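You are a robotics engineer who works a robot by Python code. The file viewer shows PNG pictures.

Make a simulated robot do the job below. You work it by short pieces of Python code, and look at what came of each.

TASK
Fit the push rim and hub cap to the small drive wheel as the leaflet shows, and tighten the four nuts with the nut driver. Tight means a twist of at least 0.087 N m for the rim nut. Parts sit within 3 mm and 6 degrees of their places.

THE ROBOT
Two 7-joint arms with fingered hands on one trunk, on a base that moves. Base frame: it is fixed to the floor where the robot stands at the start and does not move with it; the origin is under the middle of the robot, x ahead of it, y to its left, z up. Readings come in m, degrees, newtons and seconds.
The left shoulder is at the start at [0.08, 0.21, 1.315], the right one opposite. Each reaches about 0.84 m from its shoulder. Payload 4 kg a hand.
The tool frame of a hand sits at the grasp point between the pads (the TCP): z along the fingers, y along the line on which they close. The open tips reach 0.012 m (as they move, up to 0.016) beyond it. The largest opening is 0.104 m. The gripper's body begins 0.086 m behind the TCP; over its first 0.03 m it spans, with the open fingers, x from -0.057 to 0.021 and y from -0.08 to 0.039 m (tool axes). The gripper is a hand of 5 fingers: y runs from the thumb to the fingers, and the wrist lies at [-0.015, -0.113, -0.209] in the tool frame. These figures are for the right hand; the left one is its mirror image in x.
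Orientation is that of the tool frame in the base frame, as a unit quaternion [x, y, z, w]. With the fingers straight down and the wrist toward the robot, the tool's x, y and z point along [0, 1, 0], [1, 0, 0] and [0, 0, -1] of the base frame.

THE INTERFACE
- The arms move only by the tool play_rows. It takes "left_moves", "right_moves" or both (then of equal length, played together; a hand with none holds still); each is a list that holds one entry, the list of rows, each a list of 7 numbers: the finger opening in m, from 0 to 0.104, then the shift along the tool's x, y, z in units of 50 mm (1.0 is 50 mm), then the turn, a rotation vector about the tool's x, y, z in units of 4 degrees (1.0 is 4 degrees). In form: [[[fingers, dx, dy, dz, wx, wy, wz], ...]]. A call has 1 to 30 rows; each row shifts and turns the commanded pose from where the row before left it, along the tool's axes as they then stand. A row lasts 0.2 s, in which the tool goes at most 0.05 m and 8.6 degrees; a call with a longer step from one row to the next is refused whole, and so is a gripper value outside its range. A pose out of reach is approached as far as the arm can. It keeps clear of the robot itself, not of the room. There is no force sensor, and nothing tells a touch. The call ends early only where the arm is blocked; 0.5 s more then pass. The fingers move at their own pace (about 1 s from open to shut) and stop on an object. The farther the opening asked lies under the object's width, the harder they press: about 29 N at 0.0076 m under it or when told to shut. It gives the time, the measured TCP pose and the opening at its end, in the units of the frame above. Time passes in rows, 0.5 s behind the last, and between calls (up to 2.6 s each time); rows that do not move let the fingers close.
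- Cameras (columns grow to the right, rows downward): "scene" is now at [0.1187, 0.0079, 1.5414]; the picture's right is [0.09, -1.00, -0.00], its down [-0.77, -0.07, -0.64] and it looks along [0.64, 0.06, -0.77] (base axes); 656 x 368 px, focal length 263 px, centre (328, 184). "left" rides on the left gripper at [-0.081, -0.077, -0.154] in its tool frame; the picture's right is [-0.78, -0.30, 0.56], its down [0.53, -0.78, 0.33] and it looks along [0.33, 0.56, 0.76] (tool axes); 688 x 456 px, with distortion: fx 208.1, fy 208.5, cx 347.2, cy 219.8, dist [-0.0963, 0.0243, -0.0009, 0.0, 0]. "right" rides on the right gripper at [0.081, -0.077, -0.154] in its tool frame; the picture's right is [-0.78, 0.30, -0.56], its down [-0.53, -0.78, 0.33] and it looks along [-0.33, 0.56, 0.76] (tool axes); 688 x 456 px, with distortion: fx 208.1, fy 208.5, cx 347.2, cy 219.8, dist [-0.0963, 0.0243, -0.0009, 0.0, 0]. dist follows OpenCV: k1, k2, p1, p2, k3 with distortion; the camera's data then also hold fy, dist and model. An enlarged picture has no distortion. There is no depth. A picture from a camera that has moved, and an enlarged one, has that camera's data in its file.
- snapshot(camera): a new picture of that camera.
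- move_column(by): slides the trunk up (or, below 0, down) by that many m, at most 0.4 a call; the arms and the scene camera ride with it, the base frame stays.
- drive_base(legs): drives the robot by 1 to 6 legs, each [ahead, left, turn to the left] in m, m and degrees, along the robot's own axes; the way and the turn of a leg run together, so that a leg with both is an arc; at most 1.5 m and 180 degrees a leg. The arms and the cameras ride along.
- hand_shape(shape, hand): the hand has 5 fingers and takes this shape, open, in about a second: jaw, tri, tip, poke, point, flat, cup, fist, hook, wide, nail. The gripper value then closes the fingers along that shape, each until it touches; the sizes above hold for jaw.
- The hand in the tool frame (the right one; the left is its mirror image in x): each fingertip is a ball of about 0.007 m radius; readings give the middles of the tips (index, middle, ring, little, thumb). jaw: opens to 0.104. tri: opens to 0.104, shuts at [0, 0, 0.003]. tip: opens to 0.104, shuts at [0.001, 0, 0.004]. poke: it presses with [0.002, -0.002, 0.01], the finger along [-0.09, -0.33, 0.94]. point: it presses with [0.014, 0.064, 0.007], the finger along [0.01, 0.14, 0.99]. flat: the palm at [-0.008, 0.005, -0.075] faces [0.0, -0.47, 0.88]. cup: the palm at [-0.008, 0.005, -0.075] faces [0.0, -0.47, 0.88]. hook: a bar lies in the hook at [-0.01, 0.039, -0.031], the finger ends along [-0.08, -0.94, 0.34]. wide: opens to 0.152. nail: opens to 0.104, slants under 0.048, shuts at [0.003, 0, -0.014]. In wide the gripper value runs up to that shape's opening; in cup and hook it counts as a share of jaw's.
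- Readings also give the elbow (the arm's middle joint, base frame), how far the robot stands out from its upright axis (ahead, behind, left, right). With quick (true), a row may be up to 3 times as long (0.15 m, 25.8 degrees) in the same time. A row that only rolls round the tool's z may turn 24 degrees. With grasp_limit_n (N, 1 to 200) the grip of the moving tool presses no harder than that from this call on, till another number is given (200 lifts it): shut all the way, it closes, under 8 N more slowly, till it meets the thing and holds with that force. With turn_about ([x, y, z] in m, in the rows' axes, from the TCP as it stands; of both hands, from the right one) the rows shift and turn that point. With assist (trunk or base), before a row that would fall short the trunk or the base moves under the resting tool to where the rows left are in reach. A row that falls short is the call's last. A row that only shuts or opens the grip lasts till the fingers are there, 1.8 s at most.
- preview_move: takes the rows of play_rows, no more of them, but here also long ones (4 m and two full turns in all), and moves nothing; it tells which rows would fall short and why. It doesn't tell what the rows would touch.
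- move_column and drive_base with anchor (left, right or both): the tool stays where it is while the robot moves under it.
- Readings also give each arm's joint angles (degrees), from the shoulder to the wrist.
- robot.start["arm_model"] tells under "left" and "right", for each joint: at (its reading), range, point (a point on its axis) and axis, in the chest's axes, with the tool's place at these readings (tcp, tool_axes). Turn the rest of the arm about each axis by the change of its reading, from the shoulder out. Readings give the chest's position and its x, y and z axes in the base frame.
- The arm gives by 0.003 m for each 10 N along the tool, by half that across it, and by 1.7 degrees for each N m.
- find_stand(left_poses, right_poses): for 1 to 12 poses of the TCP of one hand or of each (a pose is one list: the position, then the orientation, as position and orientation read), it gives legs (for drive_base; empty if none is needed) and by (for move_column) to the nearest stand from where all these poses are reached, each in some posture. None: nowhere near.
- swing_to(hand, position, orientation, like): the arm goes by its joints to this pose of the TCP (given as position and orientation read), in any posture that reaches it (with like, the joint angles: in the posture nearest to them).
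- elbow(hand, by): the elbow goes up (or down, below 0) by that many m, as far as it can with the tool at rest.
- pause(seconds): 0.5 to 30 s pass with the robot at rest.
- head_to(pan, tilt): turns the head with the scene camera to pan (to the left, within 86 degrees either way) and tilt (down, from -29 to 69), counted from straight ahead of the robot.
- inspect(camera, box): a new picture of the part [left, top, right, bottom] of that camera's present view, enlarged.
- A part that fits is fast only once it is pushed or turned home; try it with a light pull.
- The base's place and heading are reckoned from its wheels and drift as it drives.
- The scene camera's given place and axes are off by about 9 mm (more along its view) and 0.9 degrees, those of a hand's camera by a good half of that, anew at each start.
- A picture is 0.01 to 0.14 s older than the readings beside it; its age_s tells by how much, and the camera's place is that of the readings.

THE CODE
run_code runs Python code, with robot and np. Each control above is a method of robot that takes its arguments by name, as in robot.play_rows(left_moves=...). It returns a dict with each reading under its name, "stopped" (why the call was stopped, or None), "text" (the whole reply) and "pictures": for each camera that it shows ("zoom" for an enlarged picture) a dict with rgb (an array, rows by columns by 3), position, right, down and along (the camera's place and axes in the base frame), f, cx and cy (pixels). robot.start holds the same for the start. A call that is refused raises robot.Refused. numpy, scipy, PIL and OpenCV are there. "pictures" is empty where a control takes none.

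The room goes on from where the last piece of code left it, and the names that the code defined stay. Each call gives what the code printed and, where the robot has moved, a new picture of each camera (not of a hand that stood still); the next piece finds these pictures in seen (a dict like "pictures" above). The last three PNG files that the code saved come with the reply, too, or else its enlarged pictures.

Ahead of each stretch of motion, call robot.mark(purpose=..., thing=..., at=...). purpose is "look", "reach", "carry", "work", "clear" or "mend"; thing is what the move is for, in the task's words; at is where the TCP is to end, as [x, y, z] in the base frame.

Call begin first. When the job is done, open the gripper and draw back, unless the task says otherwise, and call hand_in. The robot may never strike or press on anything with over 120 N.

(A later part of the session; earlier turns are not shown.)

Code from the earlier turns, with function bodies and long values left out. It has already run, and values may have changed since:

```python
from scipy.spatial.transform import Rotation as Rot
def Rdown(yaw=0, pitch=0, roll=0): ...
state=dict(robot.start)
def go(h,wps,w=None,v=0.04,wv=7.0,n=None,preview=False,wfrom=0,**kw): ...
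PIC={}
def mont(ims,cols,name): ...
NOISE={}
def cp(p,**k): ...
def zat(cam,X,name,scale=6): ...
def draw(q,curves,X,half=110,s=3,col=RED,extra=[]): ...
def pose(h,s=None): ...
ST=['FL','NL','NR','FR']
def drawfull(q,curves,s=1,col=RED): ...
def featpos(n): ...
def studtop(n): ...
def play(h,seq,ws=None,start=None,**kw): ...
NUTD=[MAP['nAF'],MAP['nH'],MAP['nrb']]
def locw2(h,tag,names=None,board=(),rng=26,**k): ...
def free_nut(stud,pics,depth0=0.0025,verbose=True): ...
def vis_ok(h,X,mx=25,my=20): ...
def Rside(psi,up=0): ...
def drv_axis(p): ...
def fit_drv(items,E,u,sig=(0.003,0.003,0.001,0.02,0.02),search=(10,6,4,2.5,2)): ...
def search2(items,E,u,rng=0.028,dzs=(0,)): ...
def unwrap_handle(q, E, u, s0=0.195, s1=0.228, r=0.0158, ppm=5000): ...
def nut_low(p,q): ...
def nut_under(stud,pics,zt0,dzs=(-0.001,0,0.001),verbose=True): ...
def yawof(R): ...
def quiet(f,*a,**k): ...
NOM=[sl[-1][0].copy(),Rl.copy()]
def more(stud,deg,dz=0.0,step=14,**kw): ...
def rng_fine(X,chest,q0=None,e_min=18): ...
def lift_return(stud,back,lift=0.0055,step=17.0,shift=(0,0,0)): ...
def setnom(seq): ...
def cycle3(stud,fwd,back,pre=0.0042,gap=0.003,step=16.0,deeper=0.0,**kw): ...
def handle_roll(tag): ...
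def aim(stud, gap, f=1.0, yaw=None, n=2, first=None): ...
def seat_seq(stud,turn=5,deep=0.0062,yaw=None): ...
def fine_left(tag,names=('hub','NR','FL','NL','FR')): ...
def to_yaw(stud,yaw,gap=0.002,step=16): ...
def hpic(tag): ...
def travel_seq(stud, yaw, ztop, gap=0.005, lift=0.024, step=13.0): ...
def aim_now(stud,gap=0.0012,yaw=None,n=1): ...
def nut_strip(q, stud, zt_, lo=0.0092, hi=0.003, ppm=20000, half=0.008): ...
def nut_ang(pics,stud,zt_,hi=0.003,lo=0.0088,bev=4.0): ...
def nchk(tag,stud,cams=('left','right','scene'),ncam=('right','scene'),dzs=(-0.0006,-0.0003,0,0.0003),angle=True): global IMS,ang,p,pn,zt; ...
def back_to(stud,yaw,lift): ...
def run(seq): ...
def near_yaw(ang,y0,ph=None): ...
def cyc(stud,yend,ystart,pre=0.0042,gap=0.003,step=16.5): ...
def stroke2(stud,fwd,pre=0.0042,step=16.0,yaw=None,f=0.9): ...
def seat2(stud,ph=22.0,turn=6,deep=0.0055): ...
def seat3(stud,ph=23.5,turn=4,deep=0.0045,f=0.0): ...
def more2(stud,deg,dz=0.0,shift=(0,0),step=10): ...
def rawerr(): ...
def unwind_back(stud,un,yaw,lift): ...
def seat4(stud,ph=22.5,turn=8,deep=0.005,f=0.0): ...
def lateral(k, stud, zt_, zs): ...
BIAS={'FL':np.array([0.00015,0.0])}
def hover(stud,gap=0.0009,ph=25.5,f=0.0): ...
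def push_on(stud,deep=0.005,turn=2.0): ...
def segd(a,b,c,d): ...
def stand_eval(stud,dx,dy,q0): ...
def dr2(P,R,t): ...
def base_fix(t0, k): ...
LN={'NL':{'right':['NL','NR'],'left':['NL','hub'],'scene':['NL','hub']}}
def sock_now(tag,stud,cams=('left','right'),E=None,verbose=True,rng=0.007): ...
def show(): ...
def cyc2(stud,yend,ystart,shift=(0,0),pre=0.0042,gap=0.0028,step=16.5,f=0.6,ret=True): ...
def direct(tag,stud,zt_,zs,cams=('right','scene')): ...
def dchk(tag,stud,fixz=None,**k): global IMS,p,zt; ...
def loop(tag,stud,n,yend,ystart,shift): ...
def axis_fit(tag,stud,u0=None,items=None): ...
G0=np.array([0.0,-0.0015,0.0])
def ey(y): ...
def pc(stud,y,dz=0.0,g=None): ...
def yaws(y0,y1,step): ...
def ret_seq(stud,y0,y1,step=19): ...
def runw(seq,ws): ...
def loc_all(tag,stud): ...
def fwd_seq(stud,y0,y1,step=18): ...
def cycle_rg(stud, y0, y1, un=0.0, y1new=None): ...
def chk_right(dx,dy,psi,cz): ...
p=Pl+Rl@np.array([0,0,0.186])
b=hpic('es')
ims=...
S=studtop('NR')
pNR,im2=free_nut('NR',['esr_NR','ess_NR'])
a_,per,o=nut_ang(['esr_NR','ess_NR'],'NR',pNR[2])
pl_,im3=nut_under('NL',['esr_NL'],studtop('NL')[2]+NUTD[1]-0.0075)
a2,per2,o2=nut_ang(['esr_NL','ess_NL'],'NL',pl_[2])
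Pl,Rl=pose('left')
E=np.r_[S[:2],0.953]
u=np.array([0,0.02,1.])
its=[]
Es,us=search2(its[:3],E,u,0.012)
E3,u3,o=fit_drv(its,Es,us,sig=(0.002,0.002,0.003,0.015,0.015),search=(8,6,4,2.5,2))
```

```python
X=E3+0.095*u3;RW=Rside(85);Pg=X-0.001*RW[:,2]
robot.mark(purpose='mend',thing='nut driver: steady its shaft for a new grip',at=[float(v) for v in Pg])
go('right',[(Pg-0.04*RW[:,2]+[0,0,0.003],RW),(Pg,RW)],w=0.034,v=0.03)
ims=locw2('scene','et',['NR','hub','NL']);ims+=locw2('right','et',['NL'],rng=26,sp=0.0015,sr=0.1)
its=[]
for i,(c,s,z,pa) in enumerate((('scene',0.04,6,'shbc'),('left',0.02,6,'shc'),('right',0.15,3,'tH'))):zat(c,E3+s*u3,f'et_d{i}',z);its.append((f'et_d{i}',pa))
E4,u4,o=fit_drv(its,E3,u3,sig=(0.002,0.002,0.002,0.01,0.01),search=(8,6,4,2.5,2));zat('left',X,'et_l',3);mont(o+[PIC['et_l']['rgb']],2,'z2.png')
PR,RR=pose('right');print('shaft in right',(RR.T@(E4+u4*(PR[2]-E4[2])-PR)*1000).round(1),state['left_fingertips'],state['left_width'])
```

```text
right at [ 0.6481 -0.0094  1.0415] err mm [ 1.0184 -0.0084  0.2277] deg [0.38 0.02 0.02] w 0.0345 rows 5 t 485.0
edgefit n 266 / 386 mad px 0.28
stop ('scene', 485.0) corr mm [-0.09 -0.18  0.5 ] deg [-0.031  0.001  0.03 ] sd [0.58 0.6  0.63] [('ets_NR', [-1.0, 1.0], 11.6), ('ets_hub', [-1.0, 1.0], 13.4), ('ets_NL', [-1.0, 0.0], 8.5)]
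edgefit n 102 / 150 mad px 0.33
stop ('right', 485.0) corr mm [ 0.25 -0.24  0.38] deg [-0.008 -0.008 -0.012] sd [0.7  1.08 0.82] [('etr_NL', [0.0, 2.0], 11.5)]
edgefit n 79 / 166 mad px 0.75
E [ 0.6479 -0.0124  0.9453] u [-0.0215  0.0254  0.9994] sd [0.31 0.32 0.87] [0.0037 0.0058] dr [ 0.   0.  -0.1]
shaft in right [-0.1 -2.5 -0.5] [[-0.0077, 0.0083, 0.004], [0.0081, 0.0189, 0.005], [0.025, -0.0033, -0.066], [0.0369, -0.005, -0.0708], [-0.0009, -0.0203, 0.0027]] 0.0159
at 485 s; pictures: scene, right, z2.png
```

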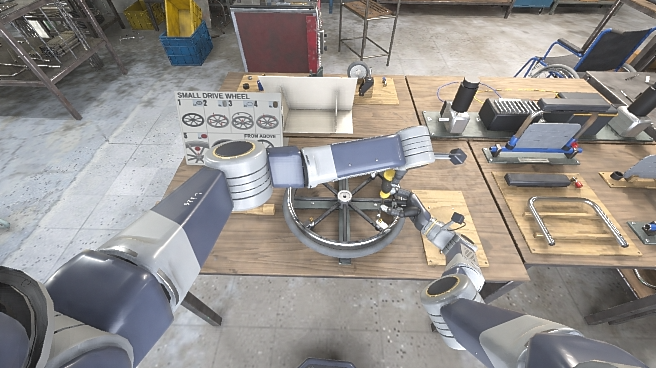

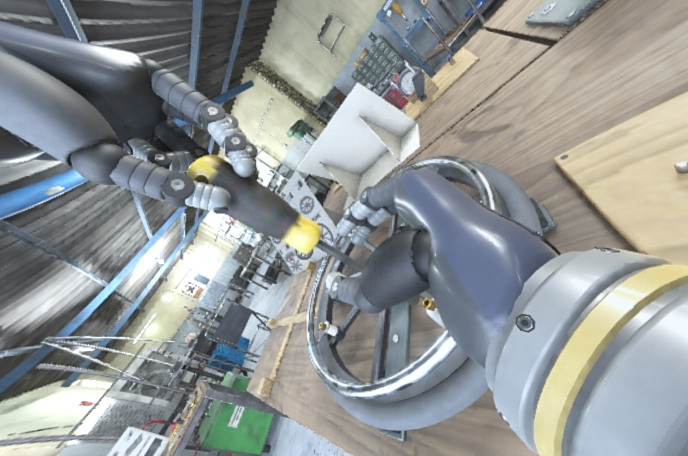

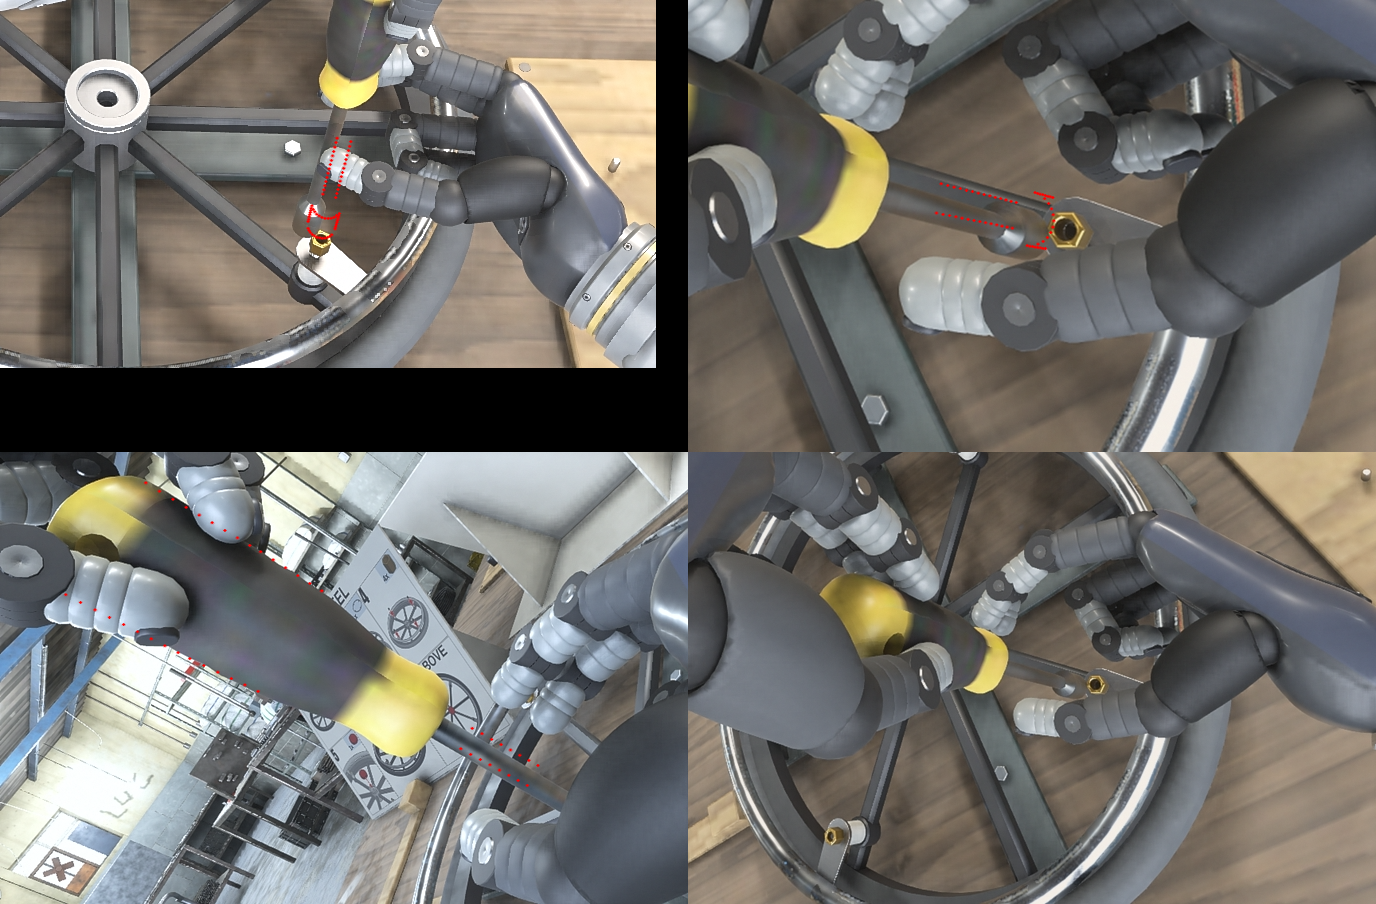

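```python
quiet(locw2,'left','et',['NR','NL','FR'],rng=30,sp=0.002,sr=0.2)
Eg=E3+[-0.004,0.007,0];ug=(E3+0.2*u3-Eg);ug/=np.linalg.norm(ug)
Es,us=search2(its,Eg,ug,0.008)
E4,u4,o=fit_drv(its,Es,us,sig=(0.002,0.002,0.002,0.012,0.012),search=(6,4,2.5,2));mont(o,2,'z2.png')
PR,RR=pose('right');Pl,Rl=pose('left');print('shaft in right',(RR.T@(E4+u4*(PR[2]-E4[2])-PR)*1000).round(1),'at left tips',(Rl.T@(E4+u4*(Pl[2]-E4[2])-Pl)*1000).round(1),((E4-S)*1000).round(1))
```

```text
search [(13.3, [0.6468, -0.0037, 0.9464]), (13.2, [0.6448, -0.0077, 0.9464]), (13.0, [0.6468, -0.0057, 0.9464])]
search [(16.5, [0.6478, -0.0037, 0.9444]), (15.8, [0.6478, -0.0037, 0.9464]), (15.7, [0.6478, -0.0047, 0.9444])]
edgefit n 143 / 166 mad px 0.46
E [ 0.648  -0.004   0.9451] u [-0.0134 -0.0053  0.9999] sd [0.18 0.22 0.46] [0.0031 0.0049] dr [0.  0.  0.2]
shaft in right [-0.  -2.1  5. ] at left tips [10.8 -1.9  0.1] [ 2.7  9.9 14.8]
at 485 s; pictures: z2.png
```

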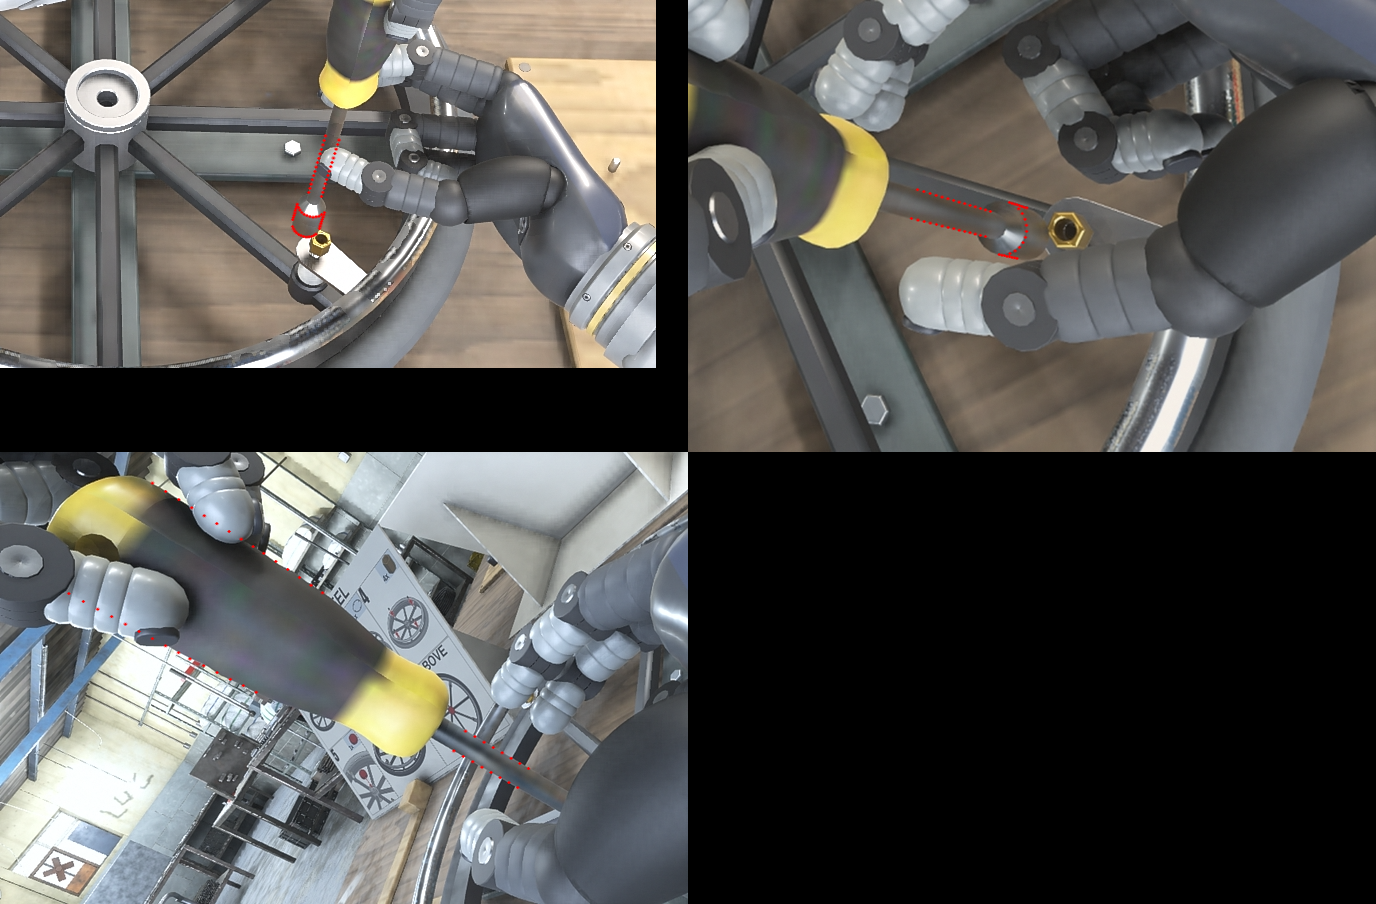

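```python
Pn=PR+RR@np.array([0,-0.002,0.0058])
r=play('right',[(Pn,RR),(Pn,RR)],[0.02,0.0],grasp_limit_n=8)
print(state['right_width'],state['right_fingertips'],state['left_fingertips'],state['t'])
quiet(locw2,'scene','eu',['NR','hub','NL']);quiet(locw2,'right','eu',['NL'],rng=26,sp=0.0015,sr=0.1);quiet(locw2,'left','eu',['NR','NL','FR'],rng=30,sp=0.002,sr=0.2)
def drv_now(tag,E,u,items=(('scene',0.04,6,'sbc'),('left',0.02,6,'sc'),('right',0.15,3,'tH'),('scene',0.15,6,'t')),rng=0.008):
    its=[]
    for i,(c,s,z,pa) in enumerate(items):zat(c,E+s*u,f'{tag}_d{i}',z);its.append((f'{tag}_d{i}',pa))
    Es,us=quiet(search2,its[:3],E,u,rng)
    E4,u4,o=fit_drv(its[:3],Es,us,sig=(0.002,0.002,0.002,0.012,0.012),search=(6,4,2.5,2));mont(o+[PIC[its[-1][0]]['rgb']],2,'z2.png')
    PR,RR=pose('right');Pl,Rl=pose('left');print('in right',(RR.T@(E4+u4*(PR[2]-E4[2])-PR)*1000).round(1),'at left tips',(Rl.T@(E4+u4*(Pl[2]-E4[2])-Pl)*1000).round(1),'socket',((E4-S)*1000).round(1),'tilt',np.degrees(u4[:2]).round(2));return E4,u4
E4,u4=drv_now('eu',E4,u4)
```

```text
0.0 [[0.0094, 0.002, 0.004], [-0.0092, 0.0017, 0.003], [-0.0253, -0.006, -0.058], [-0.036, -0.0081, -0.0645], [0.0005, -0.0106, 0.0046]] [[-0.0091, 0.0082, 0.0026], [0.0081, 0.0189, 0.005], [0.025, -0.0033, -0.066], [0.0369, -0.005, -0.0708], [-0.0009, -0.0203, 0.0027]] 486.9
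edgefit n 79 / 110 mad px 0.46
E [ 0.6417 -0.0072  0.9451] u [0.0177 0.0128 0.9998] sd [0.32 0.23 0.6 ] [0.0058 0.0089] dr [0.  0.  0.3]
in right [-0.  -3.1 -2.8] at left tips [11.3 -1.2  0.1] socket [-3.5  6.7 14.9] tilt [1.02 0.74]
at 487 s; pictures: scene, right, z2.png
```

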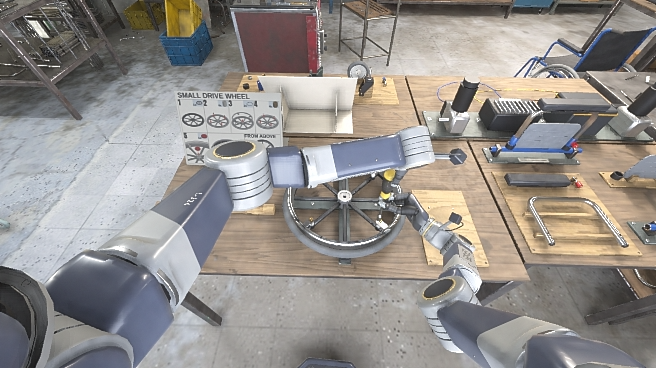

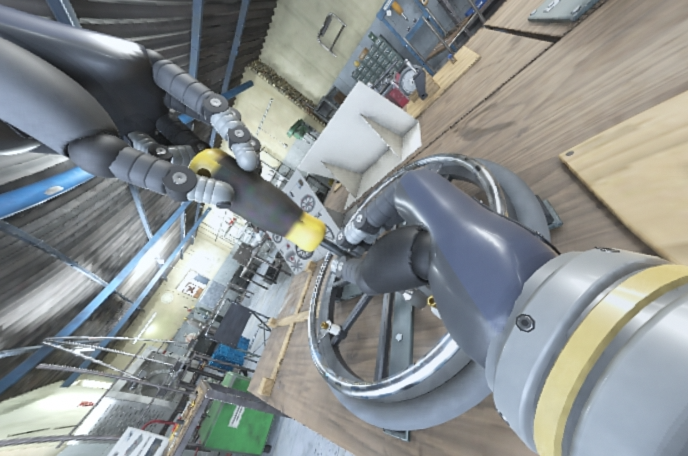

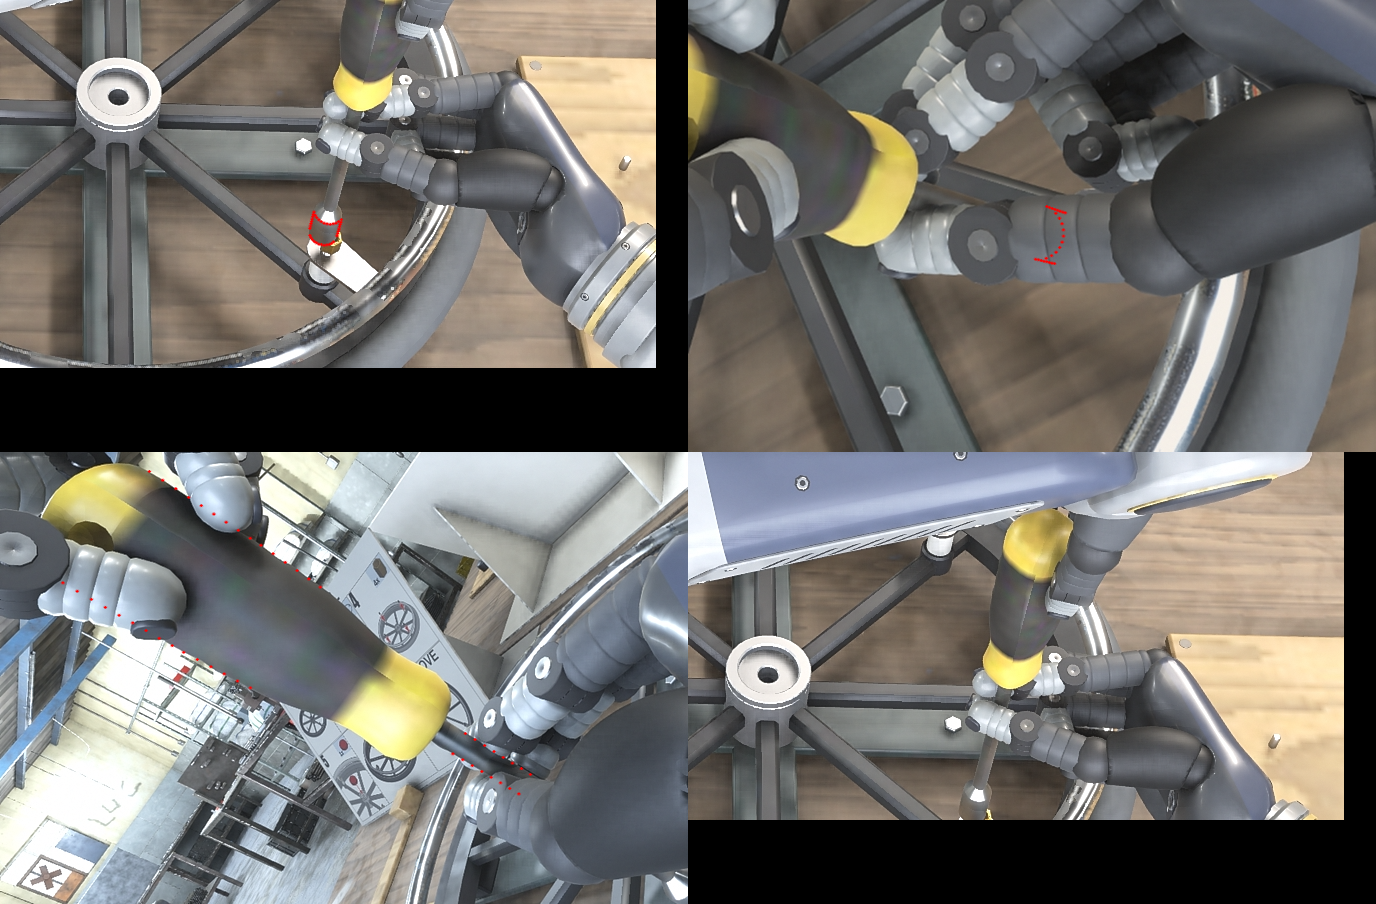

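```python
PR,RR=pose('right');zat('right',PR,'eu_r',6);zat('scene',PR,'eu_s',6)
q=cp('eu_s');im=draw(q,[],PR,60,5)
tips=[PR+RR@np.array(t) for t in state['right_fingertips']]
mont([drawfull(cp('eu_r'),[np.array([tips[0],tips[1],tips[4]]),np.array([E4+s*u4 for s in np.arange(0.07,0.125,0.003)])]),im],2,'z1.png')
old=[k for k in PIC if PIC[k]['cam']=='right' and 225<PIC[k]['t']<245];print([(k,PIC[k]['t']) for k in old])
```

```text
[('bl2r_FR', 225.2), ('bl2r_hub', 225.2), ('bmr_hub', 227.4), ('bmr_FL', 227.4), ('bmr_FR', 227.4), ('bm_d2', 227.4), ('bnr_hub', 229.1), ('bnr_FL', 229.1), ('bnr_FR', 229.1), ('bn_d2', 229.1), ('bor_hub', 230.2), ('bor_FL', 230.2), ('bor_FR', 230.2), ('bo_d2', 230.2), ('bpr_FR', 231.4), ('bpr_FL', 231.4), ('bp_r', 231.4), ('bp_r2', 231.4), ('bqr_FR', 233.8), ('bqr_FL', 233.8), ('bq_r', 233.8), ('bq_r2', 233.8), ('brr_FR', 236.0), ('brr_FL', 236.0), ('br_r', 236.0), ('br_r2', 236.0), ('bsr_FR', 238.1), ('bsr_FL', 238.1), ('bs_r', 238.1), ('bs_r2', 238.1), ('btr_hub', 239.8), ('btr_FL', 239.8), ('btr_FR', 239.8), ('bt_d2', 239.8), ('bur_FR', 243.4), ('bur_hub', 243.4)]
at 487 s; pictures: z1.png
```

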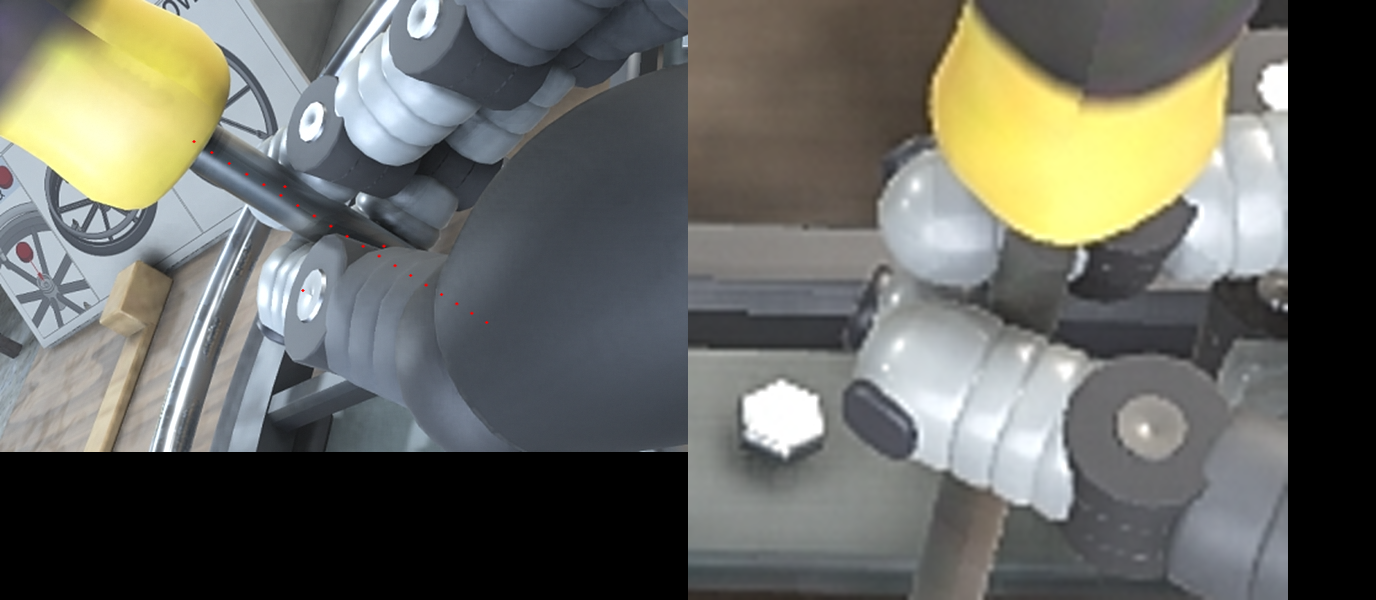

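```python
Pn=PR+RR@np.array([0,0,-0.0048])
r=play('right',[(PR,RR),(Pn,RR)],[0.02,0.02])
print(state['right_width'],state['right_fingertips'],state['left_fingertips'],state['t'])
quiet(locw2,'scene','ev',['NR','hub','NL']);quiet(locw2,'right','ev',['NL'],rng=26,sp=0.0015,sr=0.1);quiet(locw2,'left','ev',['NL','FR'],rng=30,sp=0.002,sr=0.2)
E4,u4=drv_now('ev',E4+[0.003,0.002,0],np.array([0,0,1.]),items=(('scene',0.04,6,'sbc'),('scene',0.05,6,'h'),('right',0.15,3,'tH'),('left',0.1,4,'t')))
PR,RR=pose('right');zat('right',PR,'ev_r',6);zat('scene',PR,'ev_s',6);mont([PIC['ev_r']['rgb'],draw(cp('ev_s'),[],PR,60,5)],2,'z1.png')
```

```text
0.018 [[0.0087, 0.0164, 0.0037], [-0.009, 0.0166, 0.0047], [-0.0253, -0.007, -0.0555], [-0.0366, -0.0091, -0.0617], [0.0005, -0.0183, 0.0025]] [[-0.0092, 0.0089, 0.0035], [0.0092, 0.0177, 0.0036], [0.025, -0.0033, -0.066], [0.0369, -0.005, -0.0708], [-0.0002, -0.0199, 0.0034]] 488.6
edgefit n 96 / 112 mad px 0.47
E [ 0.6504 -0.009   0.9442] u [-0.025   0.021   0.9995] sd [0.34 0.24 0.63] [0.0038 0.0054] dr [0.  0.  0.2]
in right [-0.1  2.6  1.9] at left tips [11.  -1.3  0.1] socket [ 5.2  4.9 13.9] tilt [-1.43  1.2 ]
at 489 s; pictures: scene, right, z2.png, z1.png
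```

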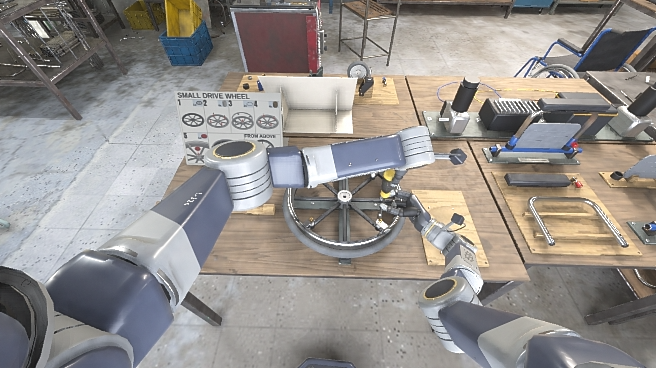

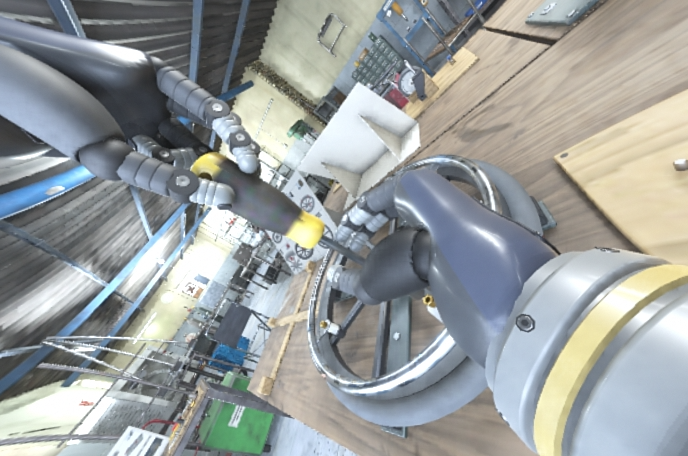

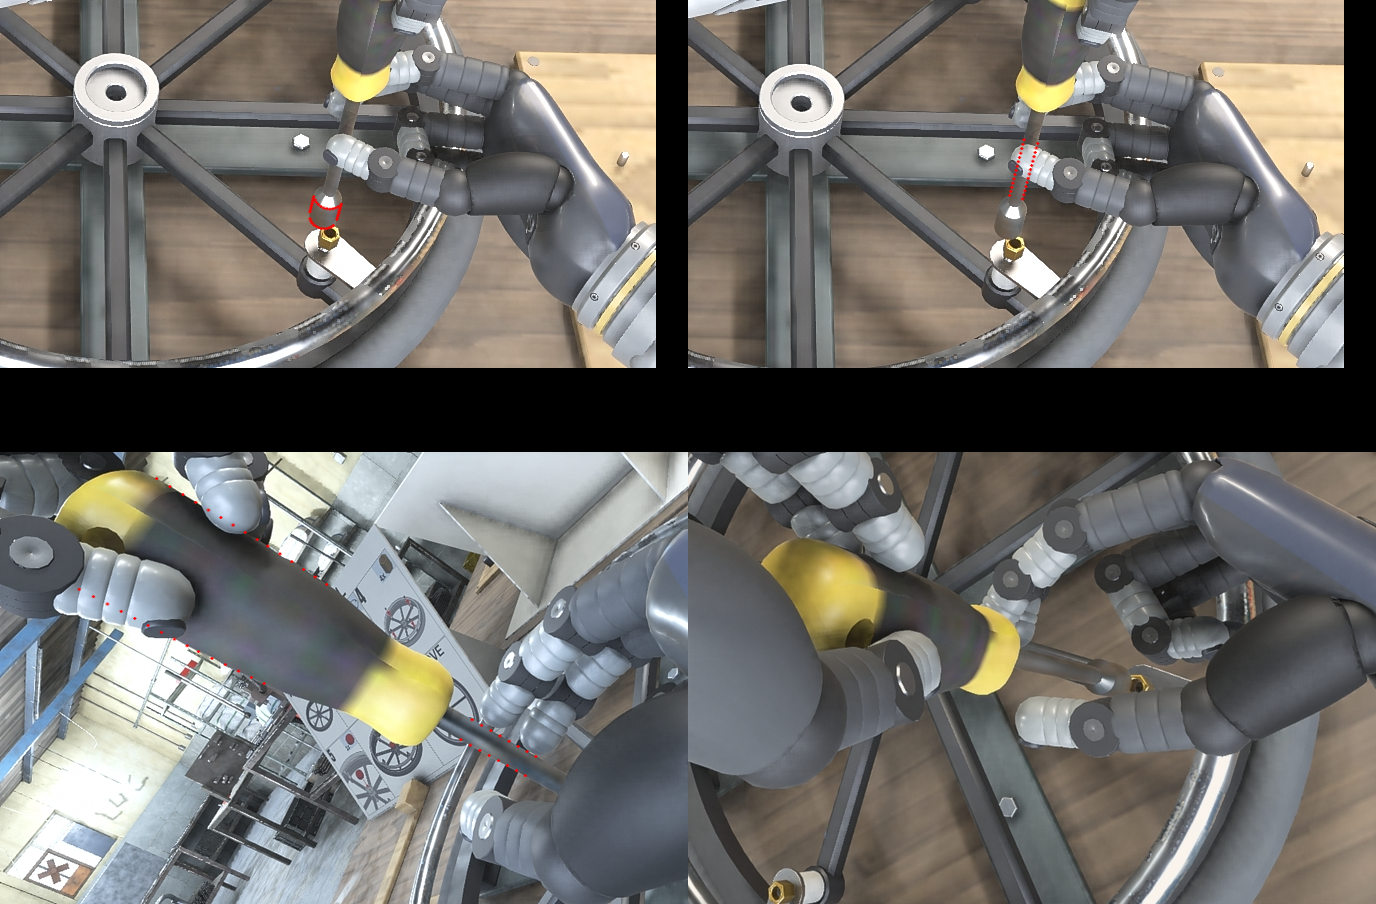

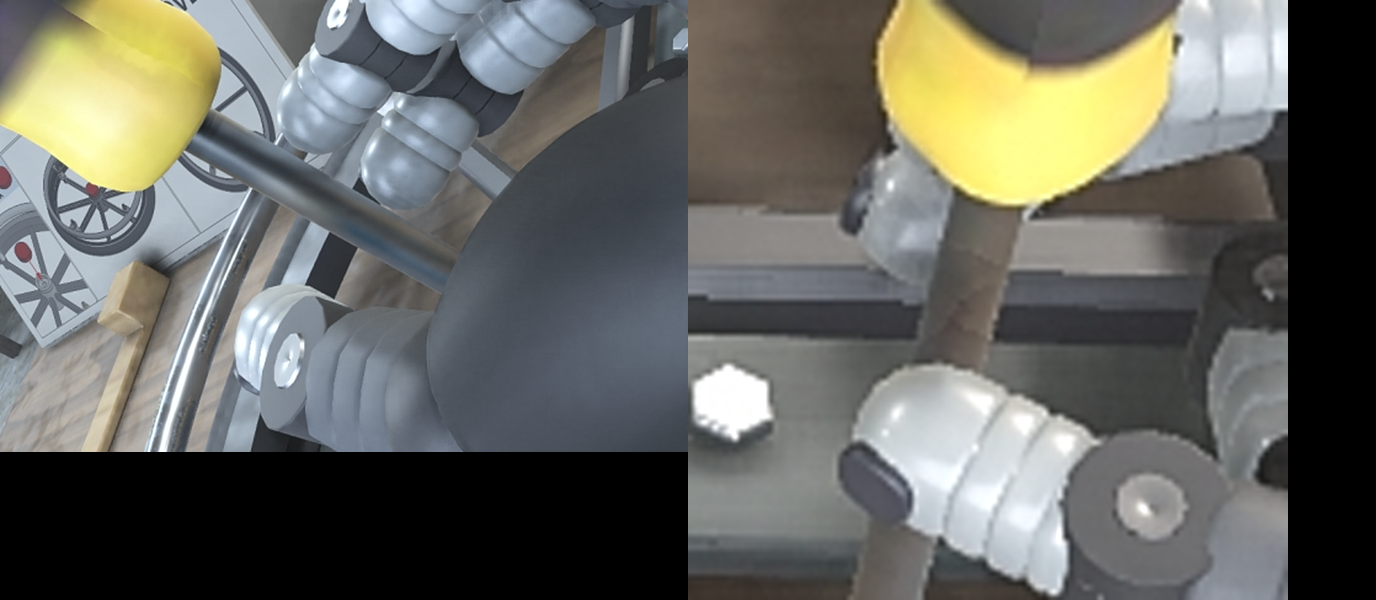

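```python
Pn=PR+RR@np.array([0,0.0035,-0.0005])
r=play('right',[(Pn,RR),(Pn,RR)],[0.012,0.0])
print(state['right_width'],state['right_fingertips'],state['left_fingertips'],state['t'])
quiet(locw2,'scene','ew',['NR','hub','NL']);quiet(locw2,'right','ew',['NL'],rng=26,sp=0.0015,sr=0.1);quiet(locw2,'left','ew',['NL','FR'],rng=30,sp=0.002,sr=0.2)
IT3=(('scene',0.04,6,'sbc'),('scene',0.05,6,'h'),('right',0.15,3,'tH'),('left',0.1,4,'t'))
E4,u4=drv_now('ew',E4,u4,items=IT3)
PR,RR=pose('right');zat('right',PR,'ew_r',6);zat('scene',PR,'ew_s',6);mont([PIC['ew_r']['rgb'],draw(cp('ew_s'),[],PR,60,5)],2,'z1.png')
```

```text
0.0022 [[0.009, 0.0081, 0.0043], [-0.0091, 0.0087, 0.005], [-0.0256, -0.0063, -0.057], [-0.0359, -0.008, -0.0635], [-0.0005, -0.0088, 0.003]] [[-0.0092, 0.0089, 0.0035], [0.0092, 0.0177, 0.0036], [0.025, -0.0033, -0.066], [0.0369, -0.005, -0.0708], [-0.0002, -0.0199, 0.0034]] 489.9
edgefit n 94 / 112 mad px 0.29
E [ 0.6535 -0.0113  0.9445] u [-0.0412  0.035   0.9985] sd [0.39 0.25 0.7 ] [0.0036 0.0051] dr [0.  0.  0.2]
in right [-0.2  0.4  1. ] at left tips [11.3 -1.5  0.3] socket [ 8.2  2.5 14.2] tilt [-2.36  2.  ]
at 490 s; pictures: scene, right, z2.png, z1.png
```

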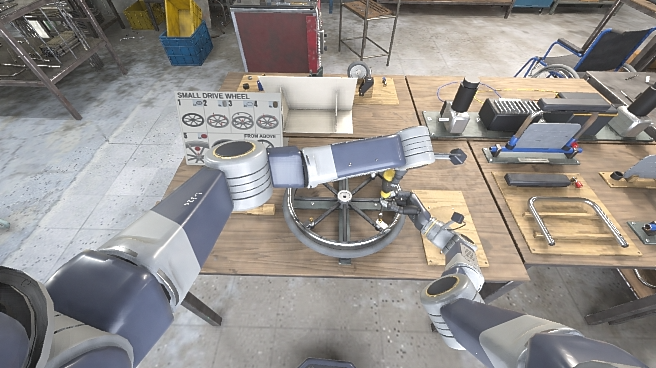

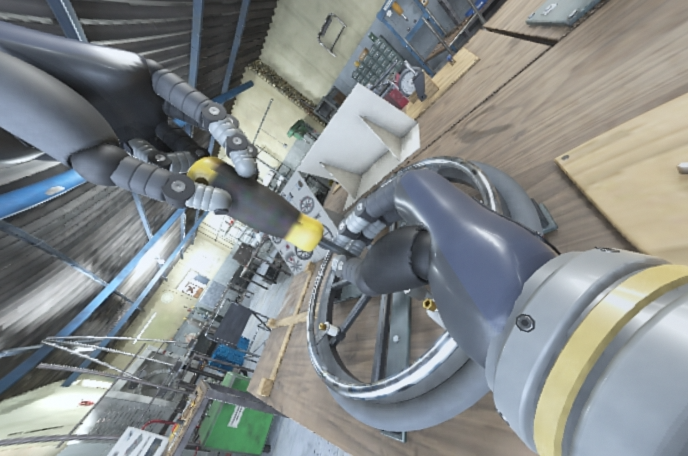

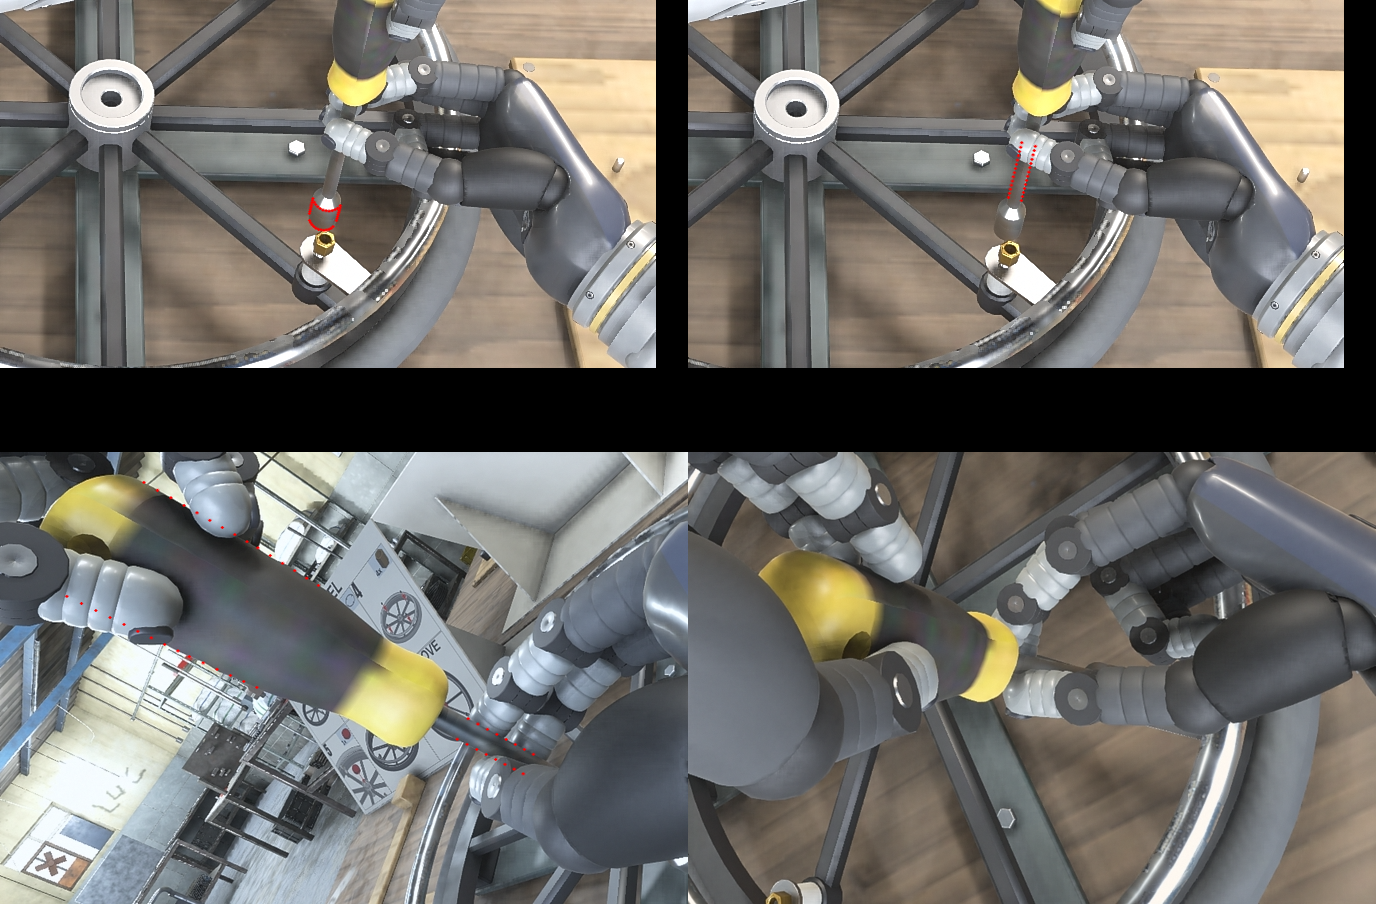

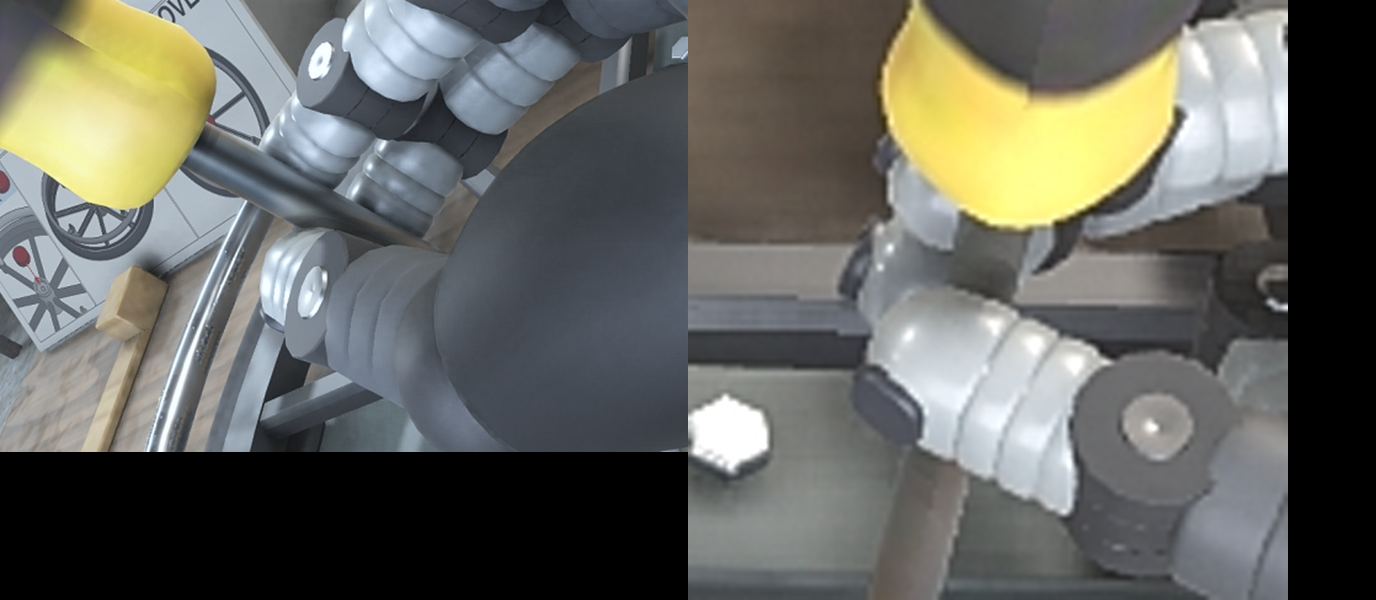

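```python
zat('right',E4+0.21*u4,'ew_top',6);imu,raw,az,s_=unwrap_handle(cp('ew_top'),E4,u4)
Pl,Rl=pose('left');NOM[0],NOM[1]=Pl.copy(),Rl.copy();y0=yawof(Rl)
Hc=np.array([0.6475,-0.0052,0.9445+0.185]);seq=[(Pl,Rl)];ys=yaws(y0,-61,13);n=len(ys)
for i,y in enumerate(ys):
    T=Hc-Rdown(y)@G0;k=min(1,(i+1)/2.0);kz=np.clip((i-0.5)/(n-1.5),0,1)
    seq.append((np.r_[(Pl+(T-Pl)*k)[:2],Pl[2]+(T[2]-Pl[2])*kz],Rdown(y)))
robot.mark(purpose='mend',thing='nut driver: new grip on the handle',at=[float(v) for v in seq[-1][0]])
runw(seq,[0.06]*(len(seq)-1)+[0.052])
print(state['right_width'],state['right_fingertips'],state['left_width'],state['t'])
quiet(locw2,'scene','ex',['NR','hub','NL']);quiet(locw2,'right','ex',['NL'],rng=26,sp=0.0015,sr=0.1)
print([(n_,vis_ok('left',featpos(n_),30,20)) for n_ in ST+['hub']]);ims=locw2('left','ex',['FL','FR','hub'],rng=30,sp=0.002,sr=0.2)
E4,u4=drv_now('ex',E4,u4,items=IT3)
zat('right',E4+0.21*u4,'ex_top',6);imu2=unwrap_handle(cp('ex_top'),E4,u4)[0];zat('left',E4+0.21*u4,'ex_topl',5);imu3=unwrap_handle(cp('ex_topl'),E4,u4)[0]
mont([imu,imu2,imu3,np.concatenate(ims,1)[:,:660]],2,'z1.png')
```

```text
0.0021 [[0.0086, 0.007, 0.0036], [-0.0089, 0.0065, 0.0038], [-0.0249, -0.0054, -0.0652], [-0.0366, -0.0069, -0.0693], [-0.0001, -0.0079, 0.0028]] 0.0454 492.8
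[('FL', True), ('NL', True), ('NR', True), ('FR', False), ('hub', True)]
edgefit n 200 / 386 mad px 0.25
stop ('left', 492.8) corr mm [-0.3   1.1  -0.84] deg [-0.043  0.17   0.115] sd [0.81 0.84 1.16] [('exl_FL', [-6.0, -5.0], 11.3), ('exl_FR', [22.0, -30.0], 1.9), ('exl_hub', [-6.0, -5.0], 13.6)]
edgefit n 102 / 112 mad px 0.3
E [ 0.6513 -0.0138  0.9442] u [-0.024   0.0495  0.9985] sd [0.36 0.24 0.68] [0.0034 0.0049] dr [0.  0.  0.2]
in right [-0.1 -0.1 -0.3] at left tips [-0.5 -1.   0.3] socket [ 6.   0.1 13.9] tilt [-1.38  2.84]
at 493 s; pictures: scene, left, z2.png, z1.png
```

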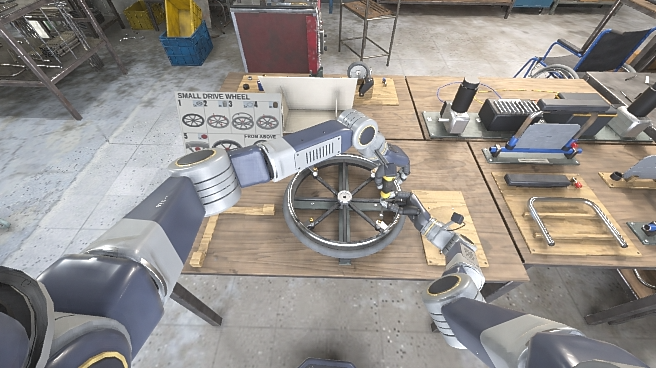

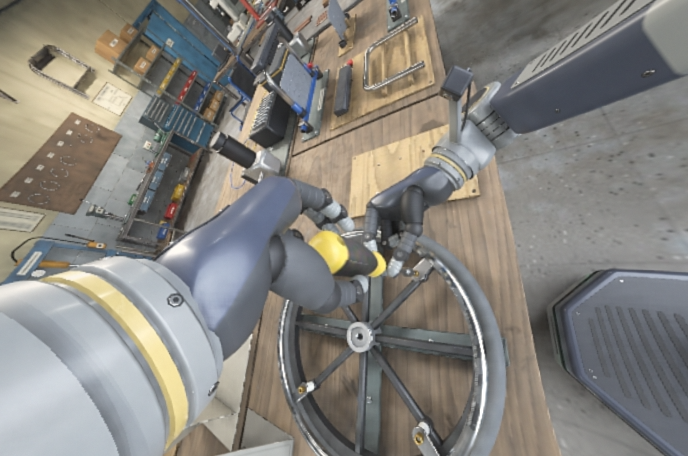

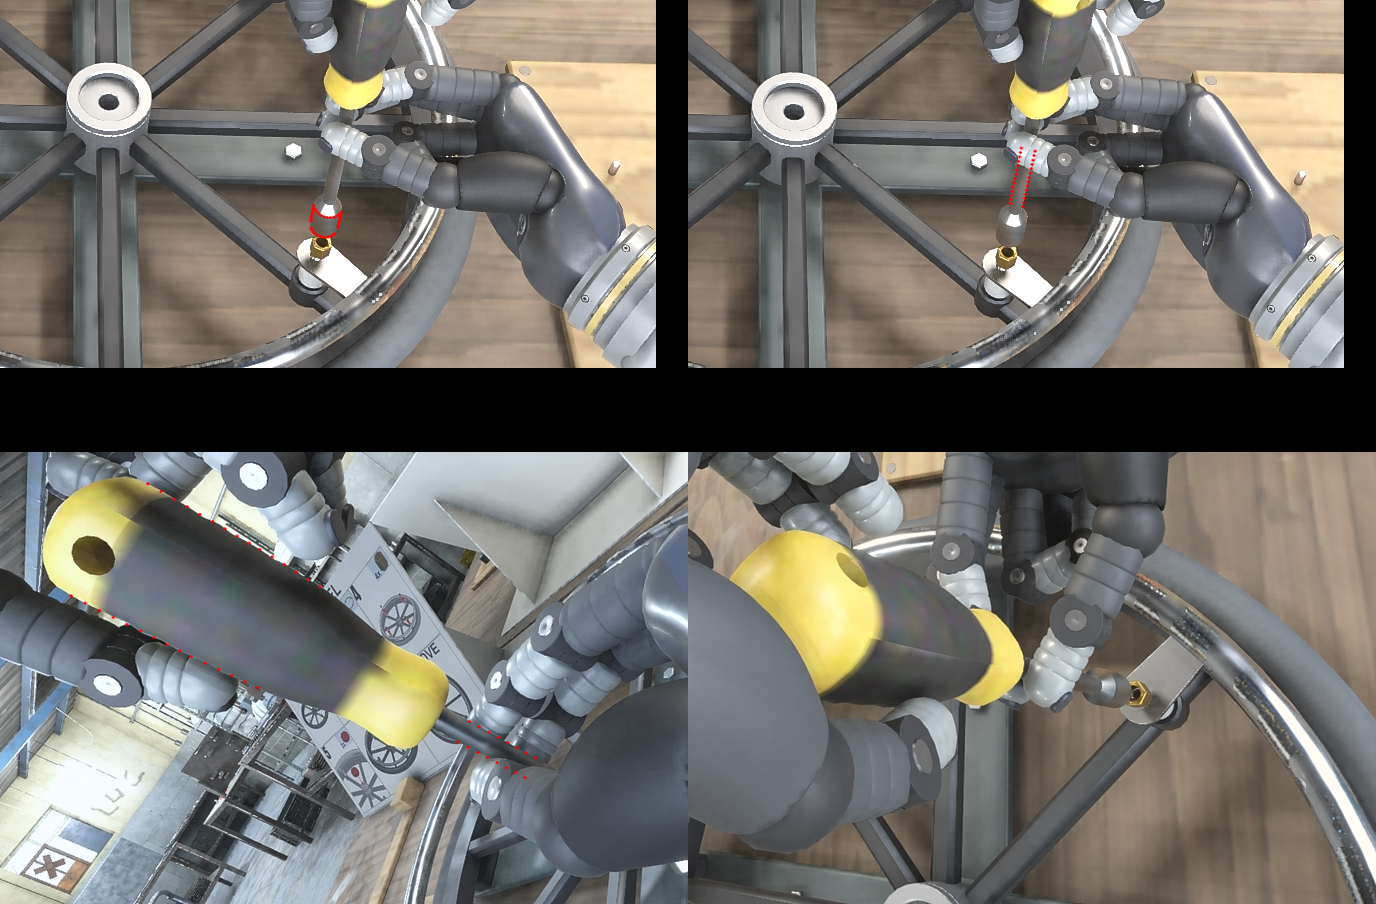

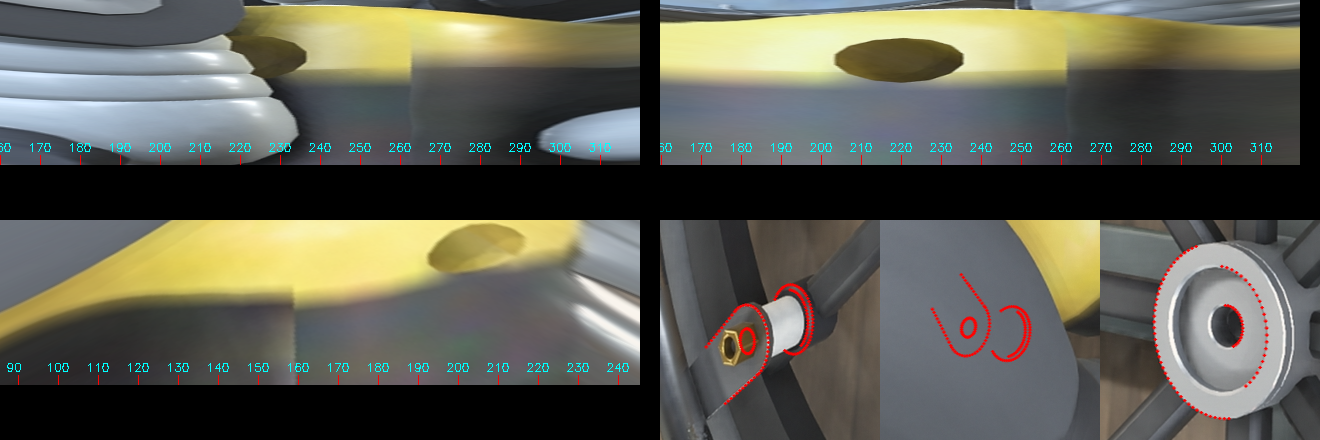

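```python
quiet(locw2,'left','ex',['FL','NL','hub'],rng=30,sp=0.002,sr=0.2);Pl,Rl=pose('left');print('e',((Pl-NOM[0])*1000).round(1))
NOM[0],NOM[1]=Pl.copy(),Rl.copy()
Rt=Rot.from_rotvec(np.cross([0,0,1.],u4)).as_matrix()@Rdown(-56);Pt=E4+0.183*u4-Rt@G0
runw([(Pt,Rt),(Pt,Rt)],[0.04,0.0])
print(state['left_width'],state['left_fingertips'],state['right_width'],state['right_fingertips'],state['t'])
Pl,Rl=pose('left');p=Pl+Rl@np.array([0,0,0.183]);b=hpic('ey');mont([PIC['en_hb']['rgb'],b],2,'z1.png')
```

```text
e [-0.8  1.4  0.4]
0.0255 [[-0.0093, 0.0196, 0.0042], [0.0082, 0.0189, 0.0039], [0.0243, -0.0069, -0.0569], [0.0355, -0.0083, -0.0633], [-0.0005, -0.0217, 0.0026]] 0.0006 [[0.0086, 0.007, 0.0036], [-0.0079, 0.0065, 0.0038], [-0.0249, -0.0054, -0.0652], [-0.0366, -0.0069, -0.0693], [-0.001, -0.009, 0.0028]] 494.3
at 494 s; pictures: scene, left, z1.png
```

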